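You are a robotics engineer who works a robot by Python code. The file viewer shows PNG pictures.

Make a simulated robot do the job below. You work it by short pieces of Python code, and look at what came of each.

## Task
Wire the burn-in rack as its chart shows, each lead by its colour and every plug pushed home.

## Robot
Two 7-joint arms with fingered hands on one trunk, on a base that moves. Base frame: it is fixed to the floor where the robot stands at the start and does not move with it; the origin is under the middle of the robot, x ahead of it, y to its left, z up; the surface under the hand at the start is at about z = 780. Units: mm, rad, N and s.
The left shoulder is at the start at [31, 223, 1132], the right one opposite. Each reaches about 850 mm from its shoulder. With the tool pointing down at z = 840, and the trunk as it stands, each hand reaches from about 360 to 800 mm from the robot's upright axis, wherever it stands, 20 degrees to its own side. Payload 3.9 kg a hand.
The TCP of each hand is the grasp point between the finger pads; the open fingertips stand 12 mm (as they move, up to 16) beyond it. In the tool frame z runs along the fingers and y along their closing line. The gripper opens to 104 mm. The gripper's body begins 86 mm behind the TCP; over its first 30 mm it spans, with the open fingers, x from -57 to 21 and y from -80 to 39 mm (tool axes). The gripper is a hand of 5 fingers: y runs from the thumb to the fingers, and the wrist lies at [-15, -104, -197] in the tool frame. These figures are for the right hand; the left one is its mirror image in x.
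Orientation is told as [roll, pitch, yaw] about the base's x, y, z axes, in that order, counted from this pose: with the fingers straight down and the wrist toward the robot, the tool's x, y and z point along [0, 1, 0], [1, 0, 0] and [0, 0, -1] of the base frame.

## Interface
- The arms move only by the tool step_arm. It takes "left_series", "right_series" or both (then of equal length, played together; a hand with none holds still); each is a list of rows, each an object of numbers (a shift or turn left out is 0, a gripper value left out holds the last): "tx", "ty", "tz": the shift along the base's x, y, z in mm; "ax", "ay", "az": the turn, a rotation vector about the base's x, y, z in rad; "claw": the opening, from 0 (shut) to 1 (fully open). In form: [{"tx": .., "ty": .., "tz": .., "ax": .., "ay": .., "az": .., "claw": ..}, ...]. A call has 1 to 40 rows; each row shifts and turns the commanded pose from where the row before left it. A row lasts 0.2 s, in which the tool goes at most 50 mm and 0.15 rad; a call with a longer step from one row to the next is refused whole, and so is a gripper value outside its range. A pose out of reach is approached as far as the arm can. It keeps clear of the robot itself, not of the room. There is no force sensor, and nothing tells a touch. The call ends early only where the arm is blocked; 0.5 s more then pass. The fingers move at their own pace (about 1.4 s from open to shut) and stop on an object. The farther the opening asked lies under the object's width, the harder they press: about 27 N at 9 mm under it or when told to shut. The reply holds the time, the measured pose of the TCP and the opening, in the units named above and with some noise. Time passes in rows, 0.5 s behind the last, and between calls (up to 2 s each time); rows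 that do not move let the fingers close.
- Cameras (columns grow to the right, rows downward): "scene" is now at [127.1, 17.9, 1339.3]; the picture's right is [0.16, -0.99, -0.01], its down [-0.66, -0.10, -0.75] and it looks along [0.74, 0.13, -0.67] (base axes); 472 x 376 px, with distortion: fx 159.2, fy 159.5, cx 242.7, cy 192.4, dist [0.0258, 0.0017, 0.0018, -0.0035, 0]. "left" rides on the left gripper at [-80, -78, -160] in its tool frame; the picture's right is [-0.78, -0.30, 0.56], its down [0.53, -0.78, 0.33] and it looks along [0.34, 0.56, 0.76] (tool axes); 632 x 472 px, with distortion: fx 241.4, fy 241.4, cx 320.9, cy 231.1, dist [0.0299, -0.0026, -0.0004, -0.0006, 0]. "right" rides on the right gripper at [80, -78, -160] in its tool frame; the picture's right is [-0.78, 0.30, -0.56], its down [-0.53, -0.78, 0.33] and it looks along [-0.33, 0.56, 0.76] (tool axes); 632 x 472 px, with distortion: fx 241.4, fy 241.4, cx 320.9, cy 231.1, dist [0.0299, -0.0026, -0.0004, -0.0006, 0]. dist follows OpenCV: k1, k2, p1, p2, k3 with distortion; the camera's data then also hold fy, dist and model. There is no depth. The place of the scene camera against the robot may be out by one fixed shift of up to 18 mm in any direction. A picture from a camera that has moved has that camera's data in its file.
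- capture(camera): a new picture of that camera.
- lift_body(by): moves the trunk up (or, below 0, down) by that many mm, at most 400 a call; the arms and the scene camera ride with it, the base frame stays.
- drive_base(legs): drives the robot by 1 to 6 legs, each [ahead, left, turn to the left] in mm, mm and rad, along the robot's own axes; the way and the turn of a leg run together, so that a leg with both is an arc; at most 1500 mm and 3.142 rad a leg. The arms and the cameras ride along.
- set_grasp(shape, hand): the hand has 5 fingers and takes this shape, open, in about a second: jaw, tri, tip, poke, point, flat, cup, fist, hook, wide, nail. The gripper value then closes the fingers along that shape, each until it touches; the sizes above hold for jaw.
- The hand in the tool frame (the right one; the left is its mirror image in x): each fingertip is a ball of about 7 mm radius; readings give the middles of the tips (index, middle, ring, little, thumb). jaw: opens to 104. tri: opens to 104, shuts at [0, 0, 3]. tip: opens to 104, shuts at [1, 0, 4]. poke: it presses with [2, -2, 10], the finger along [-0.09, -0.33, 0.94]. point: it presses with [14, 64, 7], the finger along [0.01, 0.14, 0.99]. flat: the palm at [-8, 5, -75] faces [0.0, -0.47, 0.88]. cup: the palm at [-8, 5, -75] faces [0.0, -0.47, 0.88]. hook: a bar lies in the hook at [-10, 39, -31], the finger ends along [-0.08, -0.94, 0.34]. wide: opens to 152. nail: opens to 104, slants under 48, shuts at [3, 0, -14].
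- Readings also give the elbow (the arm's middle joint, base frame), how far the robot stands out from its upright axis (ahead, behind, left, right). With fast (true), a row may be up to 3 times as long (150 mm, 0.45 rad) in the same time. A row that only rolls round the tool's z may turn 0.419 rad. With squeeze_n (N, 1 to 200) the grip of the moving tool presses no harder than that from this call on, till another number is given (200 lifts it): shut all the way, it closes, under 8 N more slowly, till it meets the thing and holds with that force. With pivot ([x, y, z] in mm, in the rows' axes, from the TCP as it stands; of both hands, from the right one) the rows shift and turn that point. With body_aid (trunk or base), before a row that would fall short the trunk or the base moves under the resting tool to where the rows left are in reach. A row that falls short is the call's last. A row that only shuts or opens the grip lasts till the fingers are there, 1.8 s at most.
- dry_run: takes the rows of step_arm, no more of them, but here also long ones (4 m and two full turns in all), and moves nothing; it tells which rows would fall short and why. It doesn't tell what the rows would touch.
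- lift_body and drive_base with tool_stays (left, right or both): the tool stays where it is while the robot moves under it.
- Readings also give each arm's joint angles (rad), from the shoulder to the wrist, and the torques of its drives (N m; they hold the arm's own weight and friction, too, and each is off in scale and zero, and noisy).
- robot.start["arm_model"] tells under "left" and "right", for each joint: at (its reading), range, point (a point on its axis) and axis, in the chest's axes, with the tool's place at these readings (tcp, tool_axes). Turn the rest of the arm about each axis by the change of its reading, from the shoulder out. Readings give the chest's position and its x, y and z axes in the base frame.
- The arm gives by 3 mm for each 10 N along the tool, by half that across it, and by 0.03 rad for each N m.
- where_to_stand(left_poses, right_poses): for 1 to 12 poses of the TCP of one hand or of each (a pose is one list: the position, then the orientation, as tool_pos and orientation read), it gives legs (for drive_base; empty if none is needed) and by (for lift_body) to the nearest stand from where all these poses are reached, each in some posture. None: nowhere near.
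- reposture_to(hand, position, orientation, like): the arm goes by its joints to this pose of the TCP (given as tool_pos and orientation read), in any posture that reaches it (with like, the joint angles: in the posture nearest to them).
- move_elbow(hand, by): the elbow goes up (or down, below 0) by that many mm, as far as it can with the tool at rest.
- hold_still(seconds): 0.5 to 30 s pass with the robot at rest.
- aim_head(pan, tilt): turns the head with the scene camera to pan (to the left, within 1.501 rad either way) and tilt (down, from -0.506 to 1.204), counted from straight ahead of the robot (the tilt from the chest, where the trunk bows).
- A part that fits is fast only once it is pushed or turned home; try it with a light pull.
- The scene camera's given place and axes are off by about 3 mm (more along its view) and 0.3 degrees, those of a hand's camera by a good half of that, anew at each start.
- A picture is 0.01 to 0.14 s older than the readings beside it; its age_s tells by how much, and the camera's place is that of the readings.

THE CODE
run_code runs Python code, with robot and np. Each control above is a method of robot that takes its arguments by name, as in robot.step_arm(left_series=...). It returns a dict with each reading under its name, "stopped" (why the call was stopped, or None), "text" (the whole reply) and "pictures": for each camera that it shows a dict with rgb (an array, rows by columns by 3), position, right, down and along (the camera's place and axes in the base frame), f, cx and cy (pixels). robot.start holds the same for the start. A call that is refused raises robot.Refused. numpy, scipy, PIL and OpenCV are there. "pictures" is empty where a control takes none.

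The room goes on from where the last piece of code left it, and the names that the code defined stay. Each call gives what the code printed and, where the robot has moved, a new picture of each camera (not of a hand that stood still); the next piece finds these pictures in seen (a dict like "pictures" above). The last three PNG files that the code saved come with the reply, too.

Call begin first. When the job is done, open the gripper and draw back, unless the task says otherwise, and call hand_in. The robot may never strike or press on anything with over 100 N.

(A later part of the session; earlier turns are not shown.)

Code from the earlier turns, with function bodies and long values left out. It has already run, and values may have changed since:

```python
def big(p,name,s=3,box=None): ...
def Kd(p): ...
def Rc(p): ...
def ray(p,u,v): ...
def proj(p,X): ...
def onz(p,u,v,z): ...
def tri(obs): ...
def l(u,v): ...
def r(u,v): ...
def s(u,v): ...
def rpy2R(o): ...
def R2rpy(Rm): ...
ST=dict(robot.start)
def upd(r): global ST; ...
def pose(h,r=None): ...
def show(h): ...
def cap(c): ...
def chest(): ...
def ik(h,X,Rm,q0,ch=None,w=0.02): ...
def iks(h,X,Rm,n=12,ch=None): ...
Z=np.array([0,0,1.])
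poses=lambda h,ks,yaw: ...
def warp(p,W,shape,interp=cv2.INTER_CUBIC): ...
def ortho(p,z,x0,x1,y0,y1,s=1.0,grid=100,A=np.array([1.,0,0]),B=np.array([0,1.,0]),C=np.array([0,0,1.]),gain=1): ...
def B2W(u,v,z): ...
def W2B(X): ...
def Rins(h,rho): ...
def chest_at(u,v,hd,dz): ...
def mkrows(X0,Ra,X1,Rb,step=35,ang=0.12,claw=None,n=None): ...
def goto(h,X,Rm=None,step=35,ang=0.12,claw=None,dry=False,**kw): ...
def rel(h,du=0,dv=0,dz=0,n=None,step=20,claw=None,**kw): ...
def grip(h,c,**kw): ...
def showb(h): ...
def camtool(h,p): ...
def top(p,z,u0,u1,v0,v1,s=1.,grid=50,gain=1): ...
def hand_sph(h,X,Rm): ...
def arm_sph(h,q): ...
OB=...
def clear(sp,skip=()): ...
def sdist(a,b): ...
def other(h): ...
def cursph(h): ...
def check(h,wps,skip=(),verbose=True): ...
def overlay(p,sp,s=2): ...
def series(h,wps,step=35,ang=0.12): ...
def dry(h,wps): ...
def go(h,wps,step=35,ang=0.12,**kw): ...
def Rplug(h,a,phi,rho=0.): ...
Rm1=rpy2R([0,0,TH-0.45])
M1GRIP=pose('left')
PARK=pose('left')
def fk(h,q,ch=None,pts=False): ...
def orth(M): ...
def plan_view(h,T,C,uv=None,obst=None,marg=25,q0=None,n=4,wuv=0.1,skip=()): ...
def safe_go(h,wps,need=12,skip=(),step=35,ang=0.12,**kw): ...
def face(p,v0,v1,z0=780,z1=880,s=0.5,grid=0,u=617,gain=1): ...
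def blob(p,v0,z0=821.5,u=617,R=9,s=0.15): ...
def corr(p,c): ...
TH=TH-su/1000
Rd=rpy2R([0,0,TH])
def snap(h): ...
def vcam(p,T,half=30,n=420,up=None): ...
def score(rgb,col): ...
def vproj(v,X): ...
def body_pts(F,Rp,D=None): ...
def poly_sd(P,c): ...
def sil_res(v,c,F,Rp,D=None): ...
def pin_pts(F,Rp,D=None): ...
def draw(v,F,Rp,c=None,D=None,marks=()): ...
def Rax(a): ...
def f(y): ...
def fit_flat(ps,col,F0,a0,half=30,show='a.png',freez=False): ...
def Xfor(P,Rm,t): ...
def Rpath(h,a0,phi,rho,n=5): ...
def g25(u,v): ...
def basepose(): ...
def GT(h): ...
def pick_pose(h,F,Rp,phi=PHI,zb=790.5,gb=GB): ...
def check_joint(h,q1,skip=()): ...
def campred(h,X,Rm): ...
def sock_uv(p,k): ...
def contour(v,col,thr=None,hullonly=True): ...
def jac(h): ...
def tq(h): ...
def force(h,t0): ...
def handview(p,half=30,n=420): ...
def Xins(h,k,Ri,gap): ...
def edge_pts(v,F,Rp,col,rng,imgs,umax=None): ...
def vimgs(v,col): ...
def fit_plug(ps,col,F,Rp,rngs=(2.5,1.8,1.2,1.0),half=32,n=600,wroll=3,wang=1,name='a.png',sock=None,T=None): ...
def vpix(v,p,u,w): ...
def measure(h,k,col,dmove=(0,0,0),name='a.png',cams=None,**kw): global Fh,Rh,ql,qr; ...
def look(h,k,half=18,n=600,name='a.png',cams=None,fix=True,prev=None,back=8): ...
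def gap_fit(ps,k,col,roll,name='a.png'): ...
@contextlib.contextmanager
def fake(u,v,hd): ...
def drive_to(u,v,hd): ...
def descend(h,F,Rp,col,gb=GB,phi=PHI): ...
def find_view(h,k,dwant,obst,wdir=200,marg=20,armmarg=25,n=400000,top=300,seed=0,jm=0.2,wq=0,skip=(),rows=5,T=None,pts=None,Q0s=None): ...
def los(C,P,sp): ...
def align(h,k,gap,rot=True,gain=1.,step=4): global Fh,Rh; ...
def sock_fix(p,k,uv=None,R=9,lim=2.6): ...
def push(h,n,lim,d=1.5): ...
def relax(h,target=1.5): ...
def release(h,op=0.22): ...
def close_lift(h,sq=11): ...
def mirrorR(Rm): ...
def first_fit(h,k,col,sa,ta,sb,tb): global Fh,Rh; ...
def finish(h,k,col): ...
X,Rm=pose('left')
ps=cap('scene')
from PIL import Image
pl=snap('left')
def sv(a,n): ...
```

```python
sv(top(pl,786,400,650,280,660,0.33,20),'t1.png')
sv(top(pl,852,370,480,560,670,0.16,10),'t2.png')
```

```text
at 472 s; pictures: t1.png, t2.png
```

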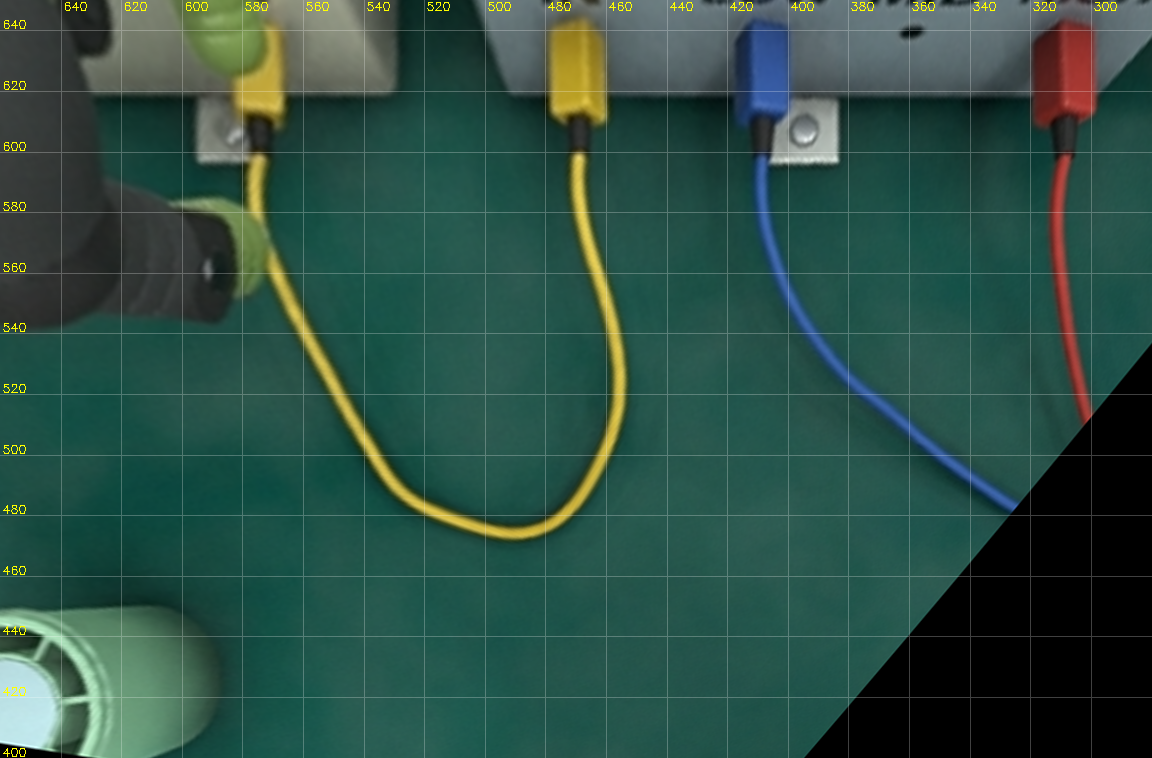

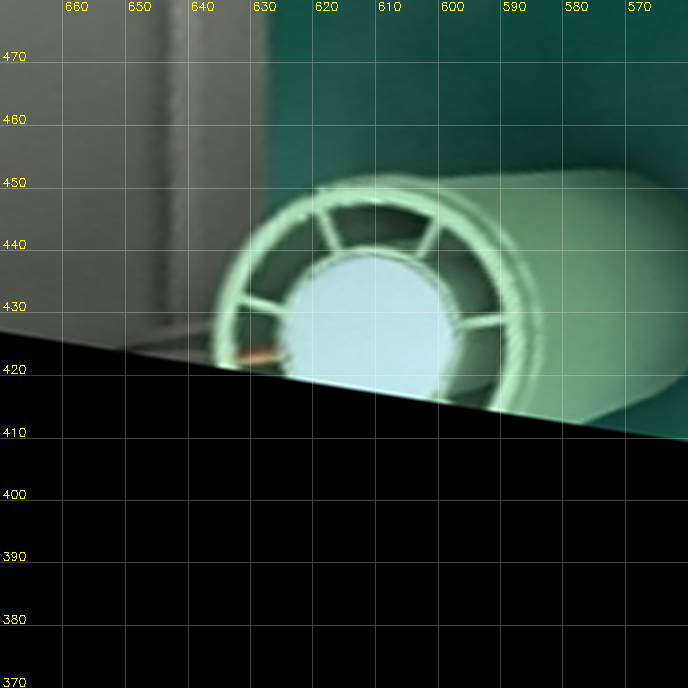

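```python
OB['m1']=([401,586,780],[451,637,853])
PK=B2W(426,611.5,832); PL=B2W(512,417,832)
for dy in (0,0.15):
    Rm=rpy2R([0,0,-0.672+dy])
    wps=[(PK+Z*100,Rm),(PK,Rm),(PK+Z*45,Rm),(PL+Z*45,Rm),(PL,Rm),(PL+Z*110,Rm)]
    print(dy); check('left',wps[:2],skip=('m1',)); check('left',wps,skip=('m1',)); print(dry('left',wps))
```

```text
0
left path clear {'table': 38, 'yloop': 21} jm 0.0 err 3.3 q [ 0.44  2.   -0.69  2.32 -1.62  0.38 -2.98]
left path clear {'table': 38, 'control': 58, 'yloop': 21, 'yplug2': 59, 'bplug1': 23} jm 0.0 err 3.3 q [-0.55  2.24  0.84  2.25 -1.68  0.81 -2.23]
left hand would fall short: row 3, 4, 6 (row 3: joint 7 at its end (1 is at the shoulder); short by 5.0 mm and 0.017 rad; another posture of the arm reaches the last pose; with body_aid the robot looks for a place from which the rows are in reach)
left fingertips at the last pose, as now bent (base frame): [[603.0, 287.0, 938.0], [591.0, 308.0, 989.0], [598.0, 323.0, 997.0], [605.0, 333.0, 1004.0], [573.0, 311.0, 939.0]]
0.15
left path clear {'table': 38, 'yloop': 22} jm 0.13 err 0.0 q [ 0.27  2.11 -0.61  2.38 -2.05  0.29 -2.37]
left path clear {'table': 38, 'control': 60, 'yloop': 22, 'yplug2': 59, 'bplug1': 21} jm 0.09 err 0.0 q [-0.57  2.27  0.88  2.27 -1.77  0.9  -2.  ]
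every row is in reach
left fingertips at the last pose, as now bent (base frame): [[605.0, 289.0, 938.0], [589.0, 309.0, 989.0], [595.0, 324.0, 997.0], [600.0, 335.0, 1004.0], [571.0, 309.0, 939.0]]
at 472 s; pictures: scene
```

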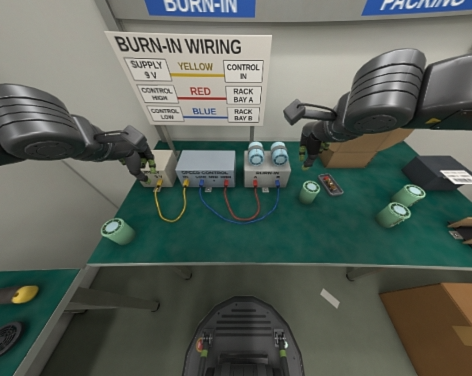

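```python
Rm2=rpy2R([0,0,-0.40])
wps=[(PK+Z*100,Rm2),(PK,Rm2),(PK+Z*45,Rm2),(PL+Z*45,Rm2),(PL,Rm2),(PL+Z*110,Rm2)]
check('left',wps,skip=('m1',)); print(dry('left',wps))
upd(robot.set_grasp(shape='tri',hand='left'))
grip('left',0.75)
ok=safe_go('left',[(PK+Z*90,Rm2)],step=25)
showb('left'); print(ST['left_fingertips'] if 'left_fingertips' in ST else [k for k in ST])
pl=snap('left')
sv(top(pl,852,370,480,560,670,0.16,10),'t2.png')
```

```text
left path clear {'table': 38, 'yloop': 23, 'yplug2': 59, 'bplug1': 20} jm 0.06 err 0.0 q [-0.59  2.3   0.91  2.29 -1.81  0.99 -1.84]
every row is in reach
left fingertips at the last pose, as now bent (base frame): [[606.0, 291.0, 938.0], [588.0, 309.0, 989.0], [592.0, 324.0, 997.0], [595.0, 336.0, 1004.0], [570.0, 307.0, 939.0]]
left path clear {'m1': 58} jm 0.11 err 0.0 q [ 1.    1.91 -0.74  2.4  -1.62  0.91 -2.64]
left uvz [424.86 611.92 920.1 ] rpy [-0.001, -0.005, -0.401] open 79.4 q [ 2.43  1.8  -1.94  2.41 -1.71  1.32 -2.68] elb [  88.  803. 1021.]
[[-9.1, 46.2, 4.0], [9.1, 46.0, 3.7], [24.9, -7.0, -54.7], [37.3, -8.1, -61.9], [0.3, -47.4, 3.2]]
at 476 s; pictures: scene, left, t2.png
```

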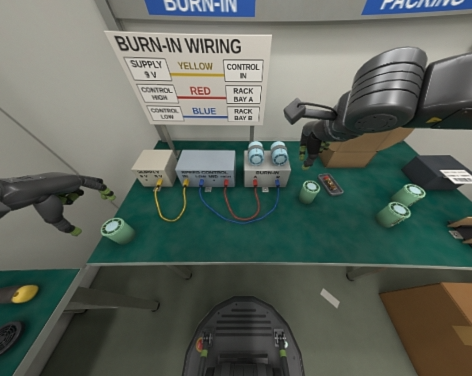

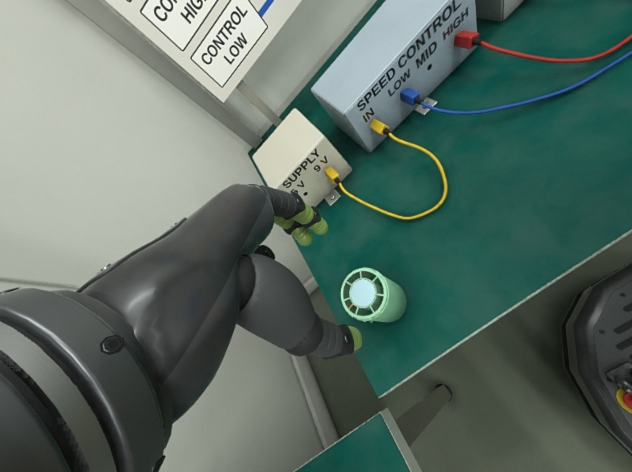

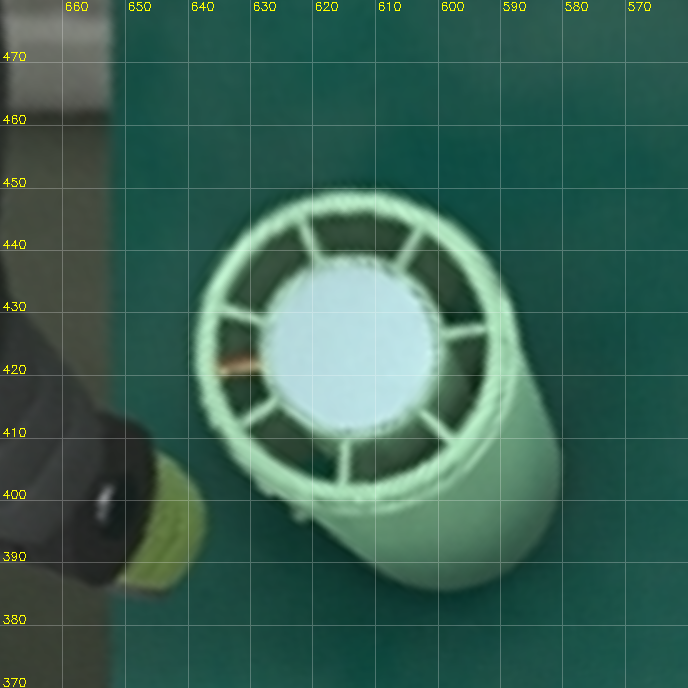

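```python
PK=B2W(424.6,613.8,832)
def nowclear(h,skip=()):
    c=clear(cursph(h),skip); print({k:round(v) for k,v in c.items() if v<120})
nowclear('left')
ok=safe_go('left',[(PK+Z*45,Rm2)],skip=('m1',),step=15)
showb('left'); nowclear('left')
pl=snap('left')
sv(top(pl,852,370,480,560,670,0.16,10),'t2.png')
```

```text
{'m1': 58, 'ltable': 94, 'yloop': 99}
left path clear {'yloop': 58} jm 0.09 err 0.0 q [ 0.85  1.95 -0.81  2.42 -1.79  0.72 -2.56]
left uvz [425.29 612.73 878.8 ] rpy [-0.001, 0.006, -0.401] open 79.4 q [ 2.33  1.84 -2.02  2.42 -1.83  1.2  -2.69] elb [  76.  799. 1016.]
{'table': 86, 'm1': 15, 'ltable': 88, 'yloop': 59}
at 477 s; pictures: scene, left, t2.png
```

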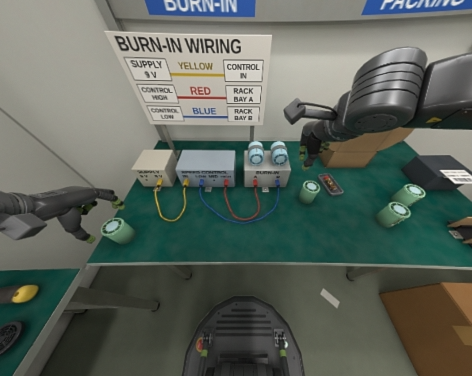

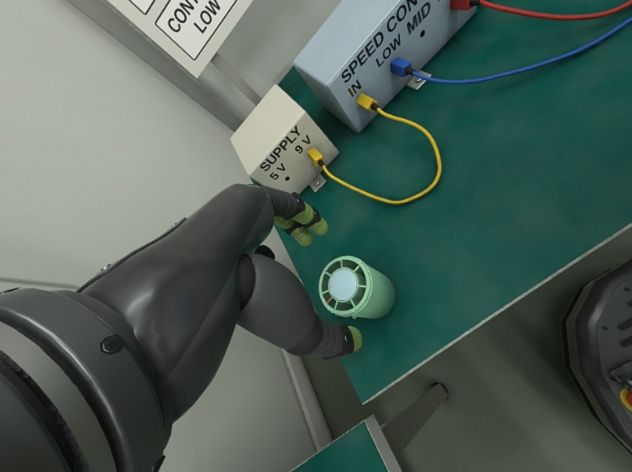

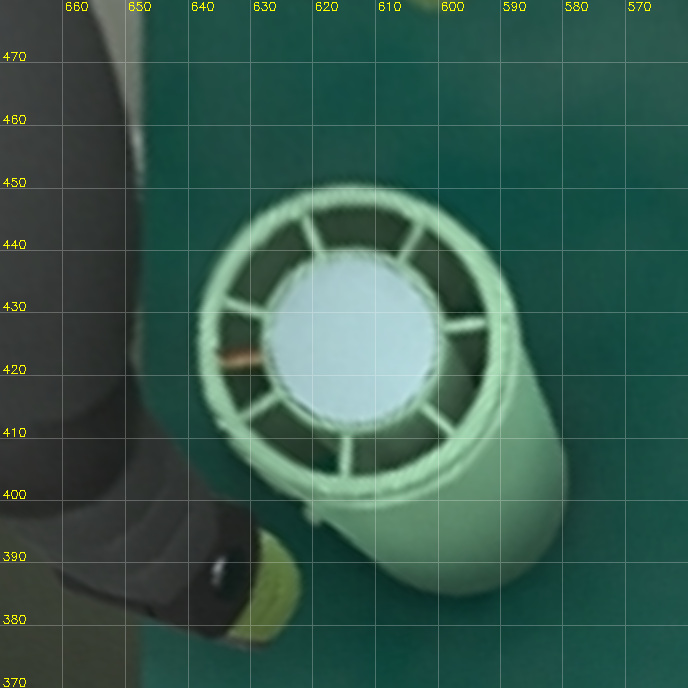

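```python
PK=B2W(425.4,613.4,832)
ok=safe_go('left',[(PK,Rm2)],skip=('m1',),step=12)
showb('left'); nowclear('left')
if ok:
    grip('left',0.55); showb('left')
    grip('left',0.0,squeeze_n=14); showb('left')
    print(ST['left_fingertips'])
pl=snap('left')
sv(top(pl,852,370,480,560,670,0.16,10),'t2.png')
```

```text
left path clear {'table': 38, 'yloop': 25} jm 0.1 err 0.1 q [ 0.81  1.88 -0.94  2.41 -2.03  0.66 -2.44]
left uvz [426.03 613.61 831.8 ] rpy [-0.001, 0.006, -0.401] open 79.4 q [ 2.24  1.85 -2.14  2.41 -1.99  1.04 -2.67] elb [  66.  799. 1014.]
{'table': 39, 'm1': -21, 'ltable': 69, 'yloop': 25}
left uvz [426.  613.7 831.8] rpy [-0.001, 0.006, -0.401] open 56.1 q [ 2.24  1.85 -2.14  2.41 -1.99  1.04 -2.67] elb [  66.  799. 1014.]
left uvz [426.05 613.51 831.8 ] rpy [-0.001, 0.006, -0.401] open 42.7 q [ 2.24  1.85 -2.14  2.41 -1.99  1.04 -2.67] elb [  66.  799. 1014.]
[[-8.8, 28.3, 4.7], [9.3, 28.5, 3.3], [24.3, -7.5, -61.5], [35.5, -8.0, -67.3], [-0.3, -30.0, 2.9]]
at 482 s; pictures: scene, left, t2.png
```

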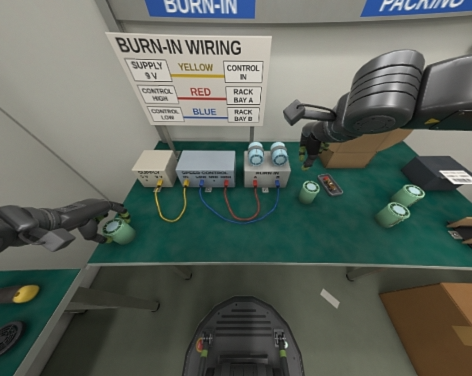

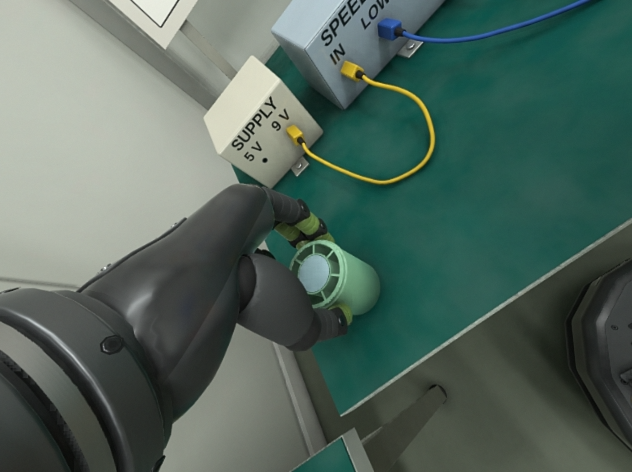

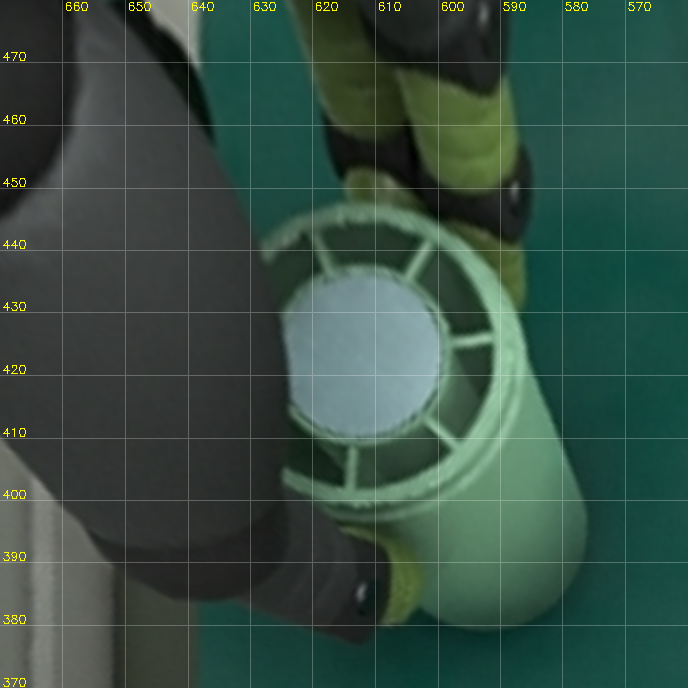

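```python
p0=snap('left')
rel('left',dz=40,step=10); showb('left')
pl=snap('left')
a=np.hstack([p0['rgb'][190:360,250:420],pl['rgb'][190:360,250:420]])
Image.fromarray(a).resize((1360,680),Image.LANCZOS).save('c.png')
```

```text
left uvz [426.86 613.99 871.7 ] rpy [-0.001, 0.006, -0.401] open 42.3 q [ 2.27  1.83 -2.    2.42 -1.86  1.16 -2.68] elb [  71.  803. 1022.]
at 483 s; pictures: scene, left, c.png
```

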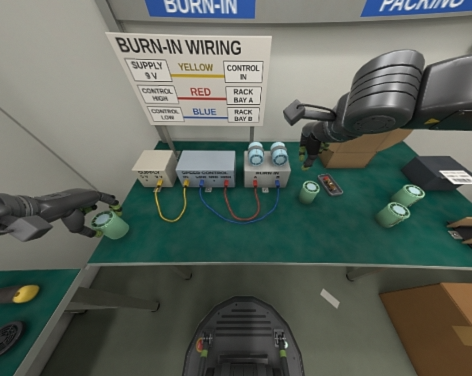

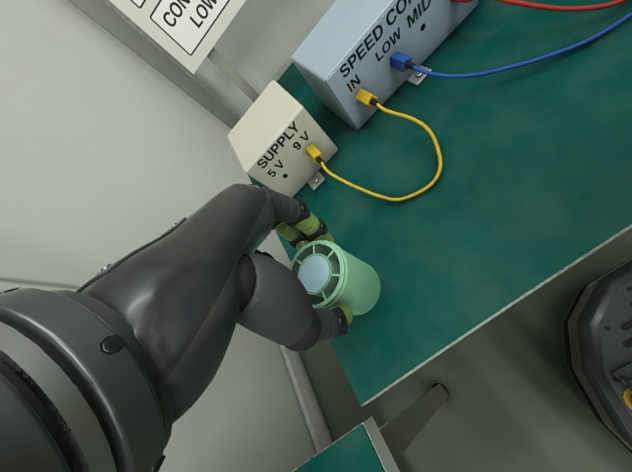

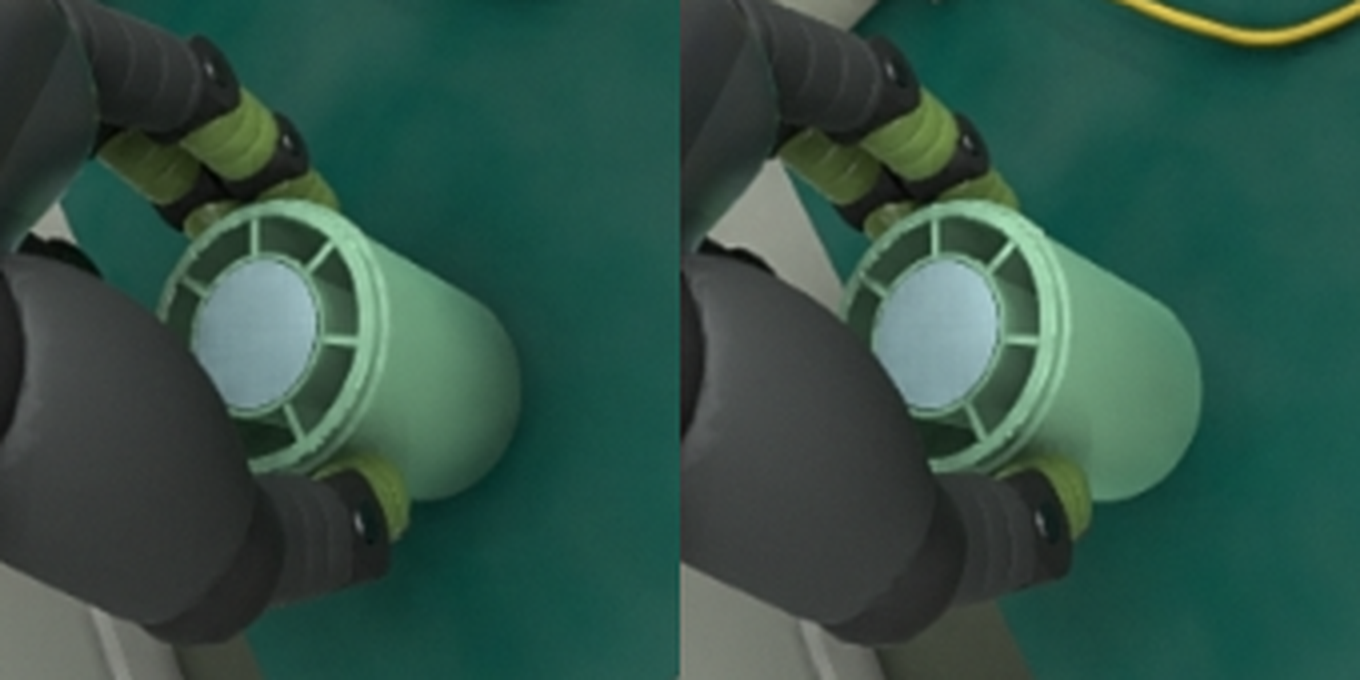

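```python
PL=B2W(515,418,832)
ok=safe_go('left',[(B2W(450,500,872),Rm2),(PL+Z*40,Rm2)],skip=('m1',),step=18)
showb('left'); nowclear('left',('m1',))
pl=snap('left')
sv(top(pl,786,440,640,320,520,0.25,20),'t1.png')
sv(top(pl,892,460,570,360,470,0.16,10),'t2.png')
```

```text
left path clear {'yloop': 45, 'bplug1': 42} jm 0.0 err 1.0 q [-0.74  2.33  0.82  2.31 -2.1   0.93 -1.66]
NOT MOVED 42 left hand would fall short: row 2 (row 2: joint 4 at its end (1 is at the shoulder); short by 29.0 mm and 0.0 rad; another posture of the arm reaches the last pose; with body_aid the robot looks for a place from which the rows are in reach)
left fingertips at the last pose, as now bent (base frame): [[613.0, 281.0, 868.0], [621.0, 297.0, 868.0], [596.0, 325.0, 938.0], [600.0, 336.0, 942.0], [563.0, 312.0, 868.0]]
left uvz [426.86 613.99 871.7 ] rpy [-0.001, 0.006, -0.401] open 42.3 q [ 2.27  1.83 -2.    2.42 -1.86  1.16 -2.68] elb [  71.  803. 1022.]
{'table': 78, 'ltable': 84, 'yloop': 53}
at 483 s; pictures: scene, t1.png, t2.png
```

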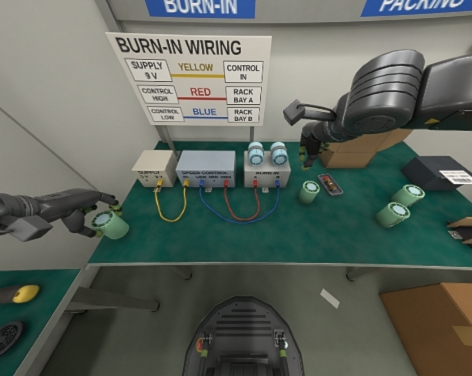

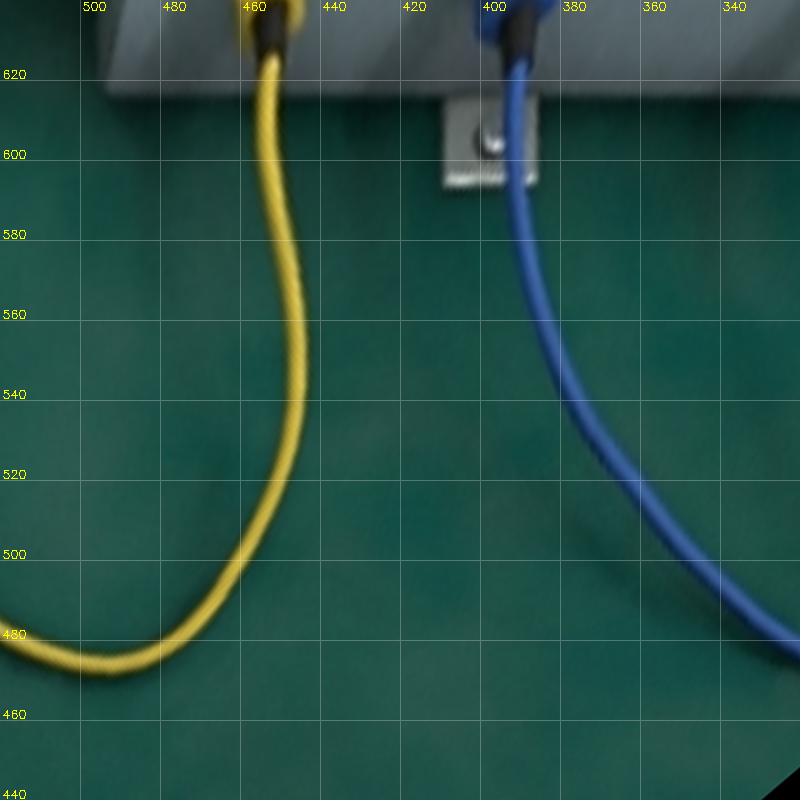

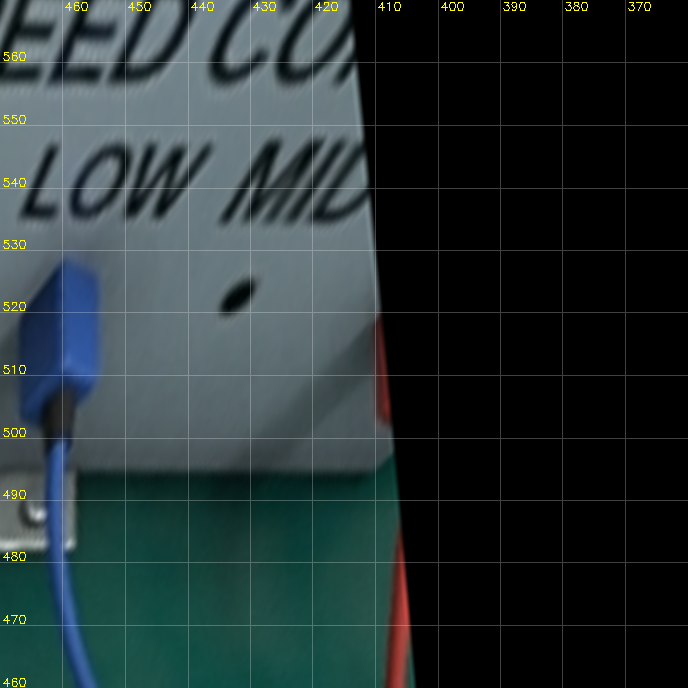

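```python
pA=pl
ok=safe_go('left',[(B2W(490,570,878),Rm2),(B2W(512,480,878),Rm2),(PL+Z*42,Rm2)],skip=('m1',),step=18)
showb('left'); nowclear('left',('m1',))
pl=snap('left'); pB=pl
sv(top(pl,786,440,640,320,520,0.25,20),'t1.png')
sv(top(pl,894,460,570,360,470,0.16,10),'t2.png')
```

```text
left path clear {'yloop': 49, 'bplug1': 44} jm 0.13 err 0.0 q [-0.74  2.33  0.82  2.31 -2.09  0.93 -1.66]
left uvz [515.53 416.67 872.5 ] rpy [0.001, -0.007, -0.399] open 42.3 q [ 2.13  0.93 -2.01  2.31 -2.13  1.11 -1.77] elb [ 322.  732. 1140.]
{'table': 81, 'supply': 113, 'control': 71, 'yloop': 59, 'yplug2': 75, 'rplug1': 86, 'bplug1': 44}
at 487 s; pictures: scene, left, t1.png, t2.png
```

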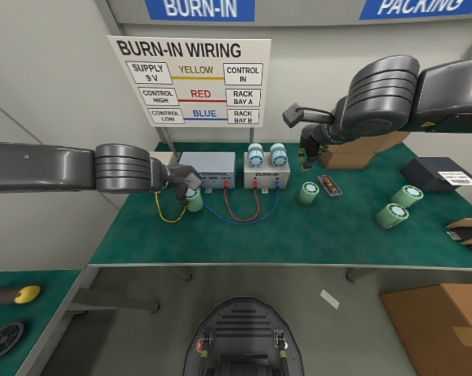

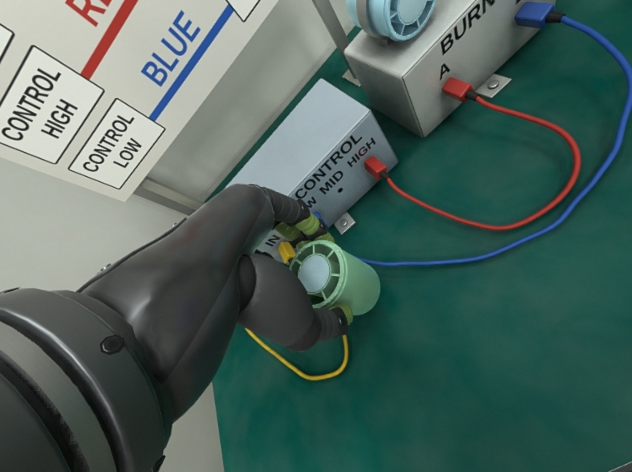

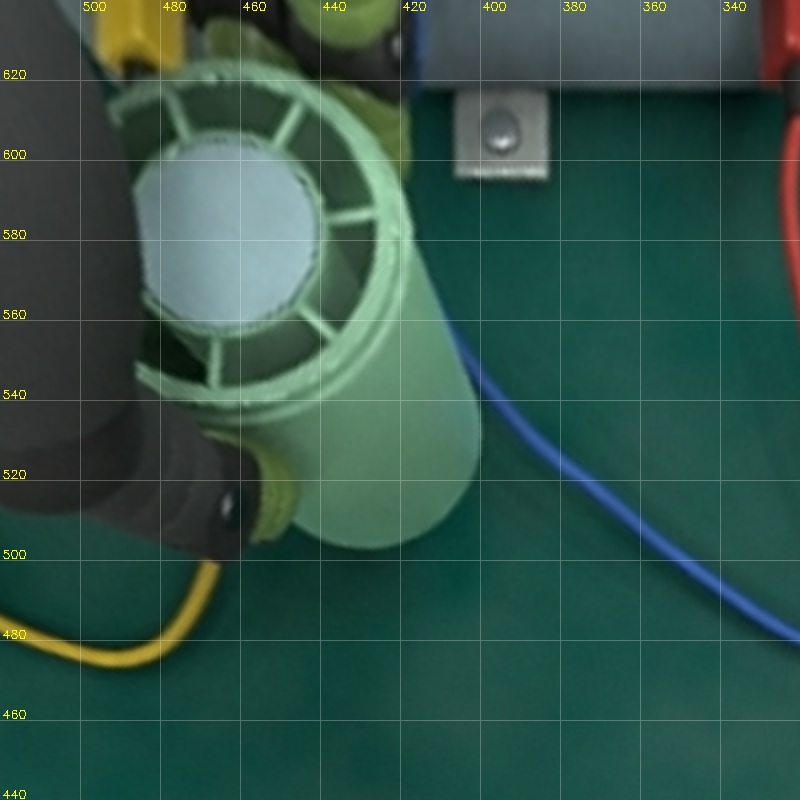

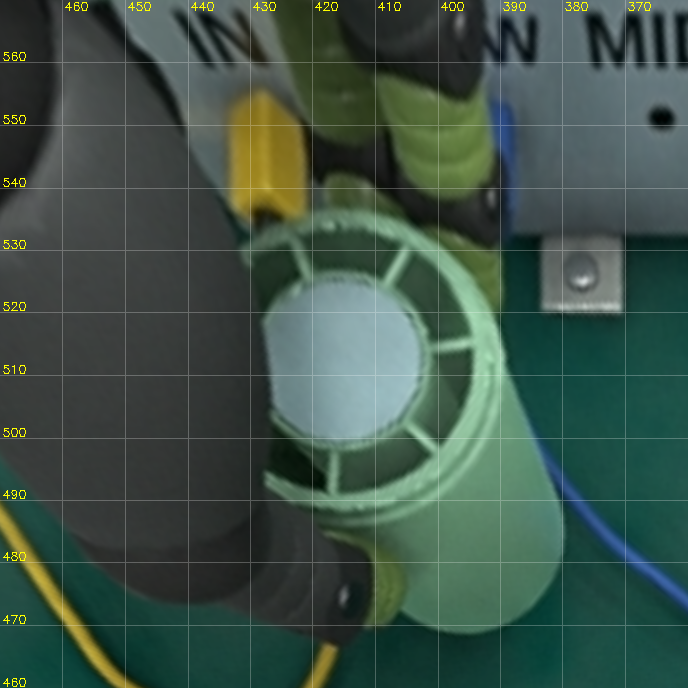

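```python
import cv2
ims=[]
for z in (786,796,806):
    a=np.array(top(pA,z,460,600,340,480,0.3,20)); b=np.array(top(pB,z,460,600,340,480,0.3,20))
    m=(a*0.5+b*0.5).astype(np.uint8).copy()
    cv2.circle(m,(int((480-416)/0.3),int((600-513)/0.3)),int(24/0.3),(255,255,255),1)
    ims.append(m)
sv(np.hstack(ims),'c.png')
```

```text
at 487 s; pictures: c.png
```

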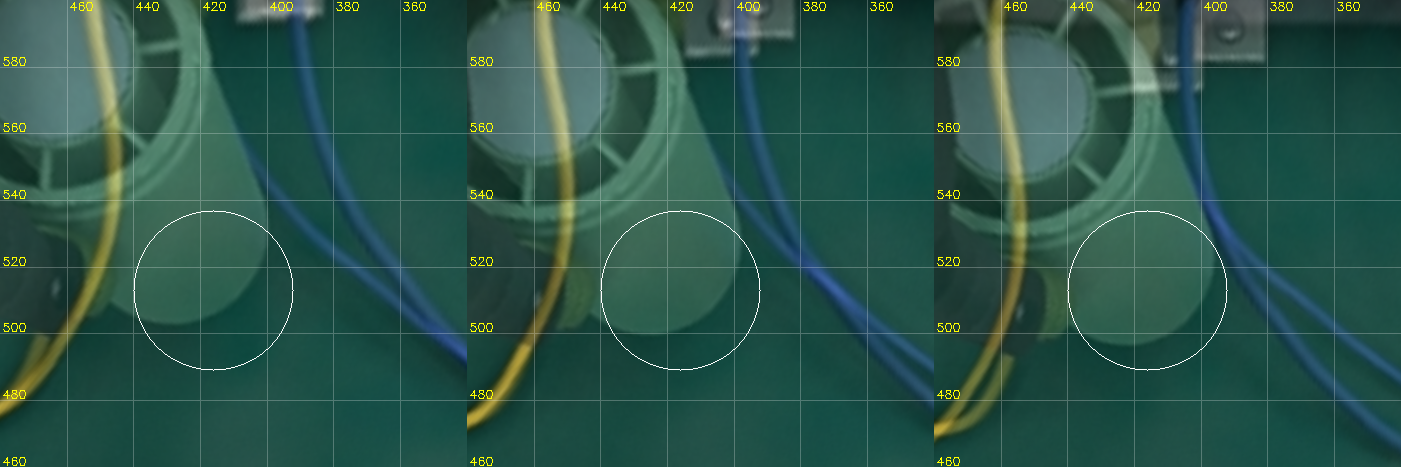

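```python
PL=B2W(512.3,419.8,832)
go('left',[(PL+Z*30,Rm2)],step=8); showb('left')
go('left',[(PL+Z*6,Rm2)],step=8); showb('left')
pl=snap('left')
sv(top(pl,786,440,640,320,520,0.25,20),'t1.png')
a=np.hstack([p0['rgb'][190:360,250:420],pl['rgb'][190:360,250:420]])
Image.fromarray(a).resize((1360,680),Image.LANCZOS).save('c.png')
```

```text
go miss left [-1.56  2.48  1.3 ] 0.003
left uvz [510.74 422.28 863.3 ] rpy [-0.002, 0.001, -0.402] open 42.3 q [ 2.11  0.94 -2.03  2.32 -2.15  1.11 -1.77] elb [ 316.  734. 1136.]
left uvz [513.01 417.45 838.7 ] rpy [-0.002, 0.001, -0.402] open 42.3 q [ 2.04  0.92 -2.05  2.31 -2.24  1.09 -1.72] elb [ 330.  730. 1126.]
at 489 s; pictures: scene, left, t1.png, c.png
```

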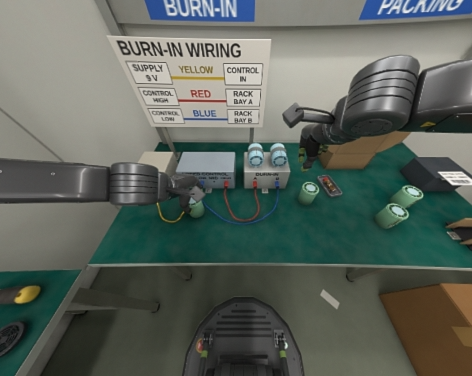

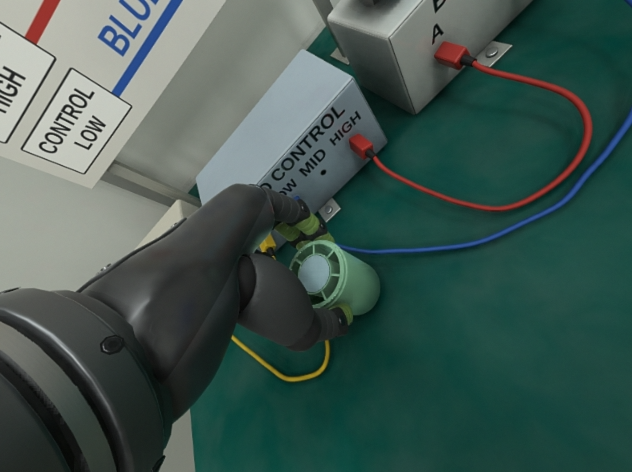

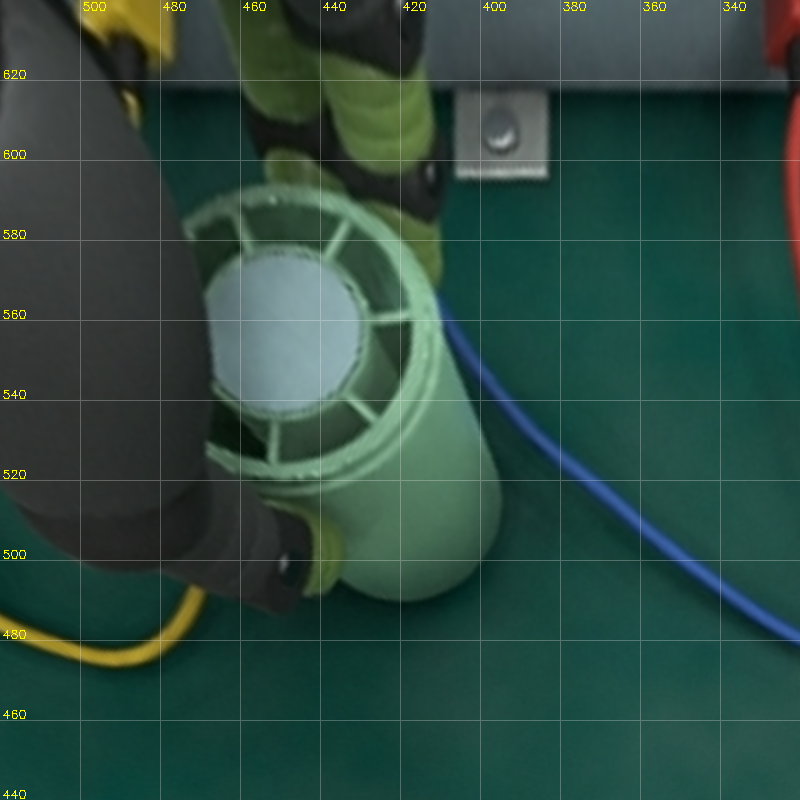

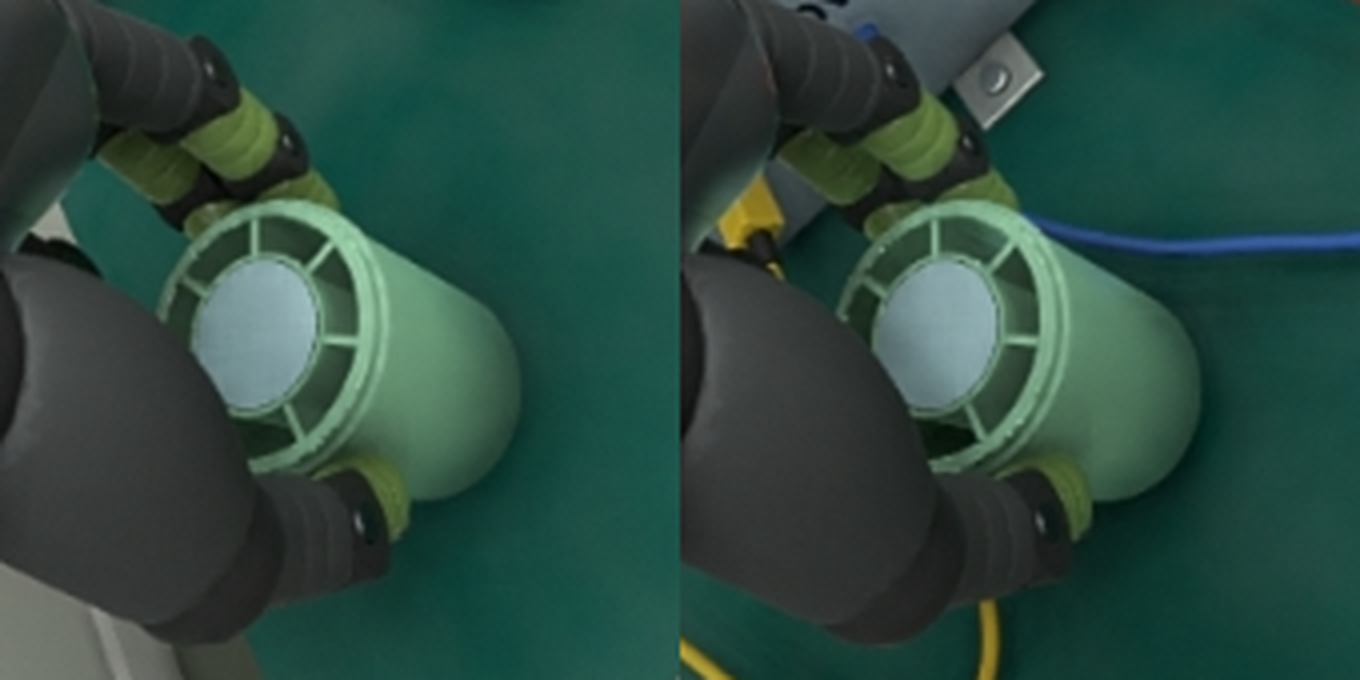

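```python
rel('left',dv=1.5,dz=-4,n=2); showb('left')
z=W2B(pose('left')[0])[2]
rel('left',dz=831.3-z,n=2); showb('left')
pl=snap('left')
a=np.hstack([p0['rgb'][190:360,250:420],pl['rgb'][190:360,250:420]])
Image.fromarray(a).resize((1360,680),Image.LANCZOS).save('c.png')
```

```text
left uvz [512.45 420.5  834.7 ] rpy [-0.003, 0.001, -0.401] open 42.3 q [ 2.02  0.93 -2.05  2.31 -2.26  1.09 -1.72] elb [ 325.  731. 1120.]
left uvz [512.63 421.57 831.3 ] rpy [-0.002, 0.001, -0.398] open 42.3 q [ 2.02  0.93 -2.05  2.31 -2.27  1.09 -1.72] elb [ 327.  733. 1119.]
at 490 s; pictures: scene, left, c.png
```

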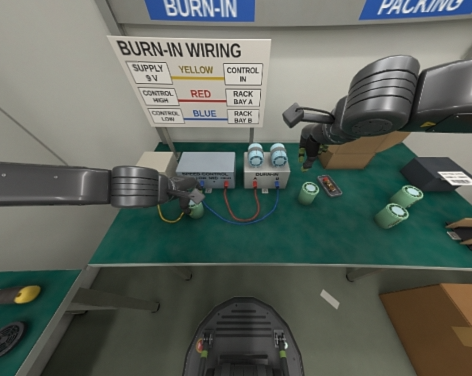

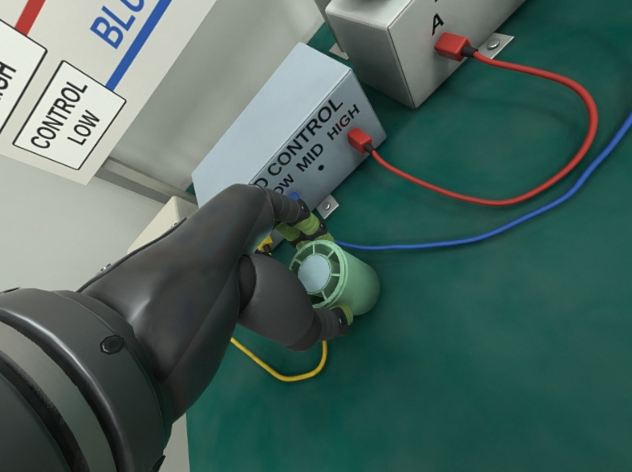

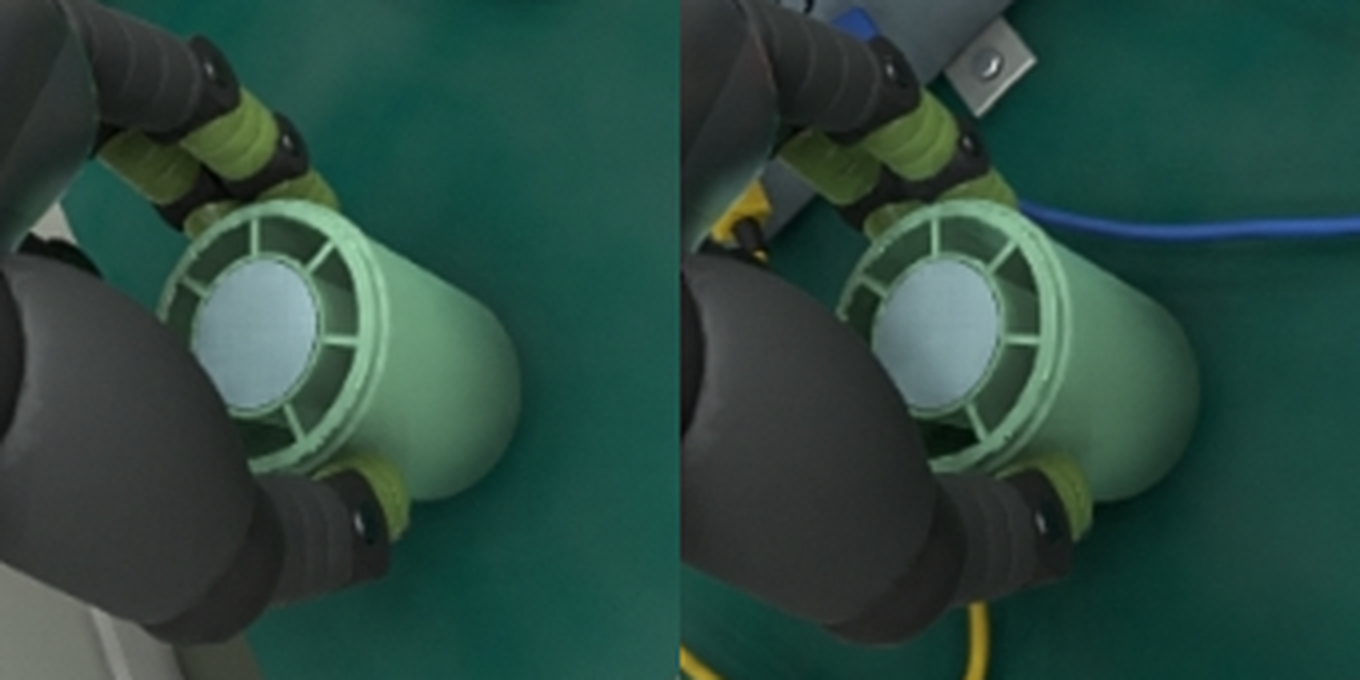

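```python
grip('left',0.5); showb('left')
grip('left',0.68); showb('left')
pl=snap('left')
sv(top(pl,852,460,570,360,470,0.16,10),'t2.png')
```

```text
left uvz [512.43 421.11 830.5 ] rpy [-0.002, 0.003, -0.398] open 51.6 q [ 2.01  0.93 -2.05  2.31 -2.27  1.09 -1.72] elb [ 330.  732. 1115.]
left uvz [512.43 421.11 830.6 ] rpy [-0.002, 0.003, -0.398] open 70.5 q [ 2.02  0.93 -2.05  2.31 -2.27  1.09 -1.72] elb [ 330.  732. 1115.]
at 492 s; pictures: scene, left, t2.png
```

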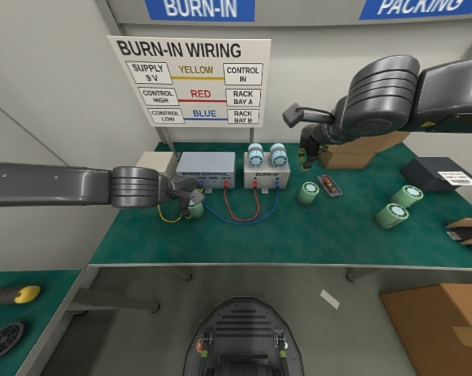

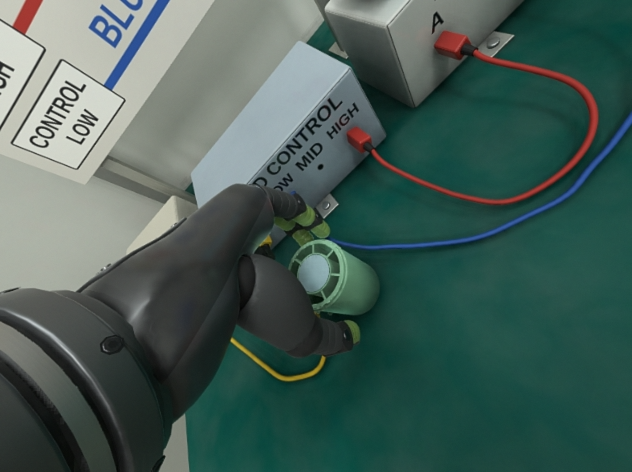

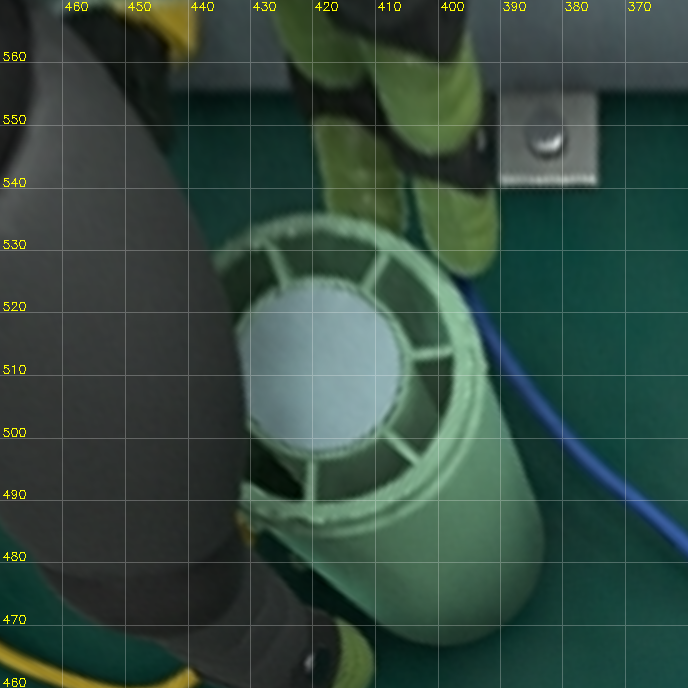

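```python
rel('left',dz=45,step=10); showb('left')
rel('left',dz=60,step=20); showb('left')
OB['m1']=([486,394,780],[536,444,853])
pl=snap('left')
sv(top(pl,852,460,570,360,470,0.16,10),'t2.png')
Image.fromarray(pl['rgb']).resize((1264,944),Image.LANCZOS).save('l.png')
```

```text
left uvz [513.96 419.7  875.3 ] rpy [-0.003, 0.002, -0.401] open 70.9 q [ 2.13  0.94 -2.    2.32 -2.1   1.12 -1.8 ] elb [ 318.  736. 1137.]
left uvz [512.04 418.16 937.6 ] rpy [-0.001, 0.003, -0.4] open 70.9 q [ 2.28  0.95 -1.94  2.29 -1.88  1.17 -1.9 ] elb [ 299.  734. 1170.]
at 495 s; pictures: scene, left, t2.png, l.png
```

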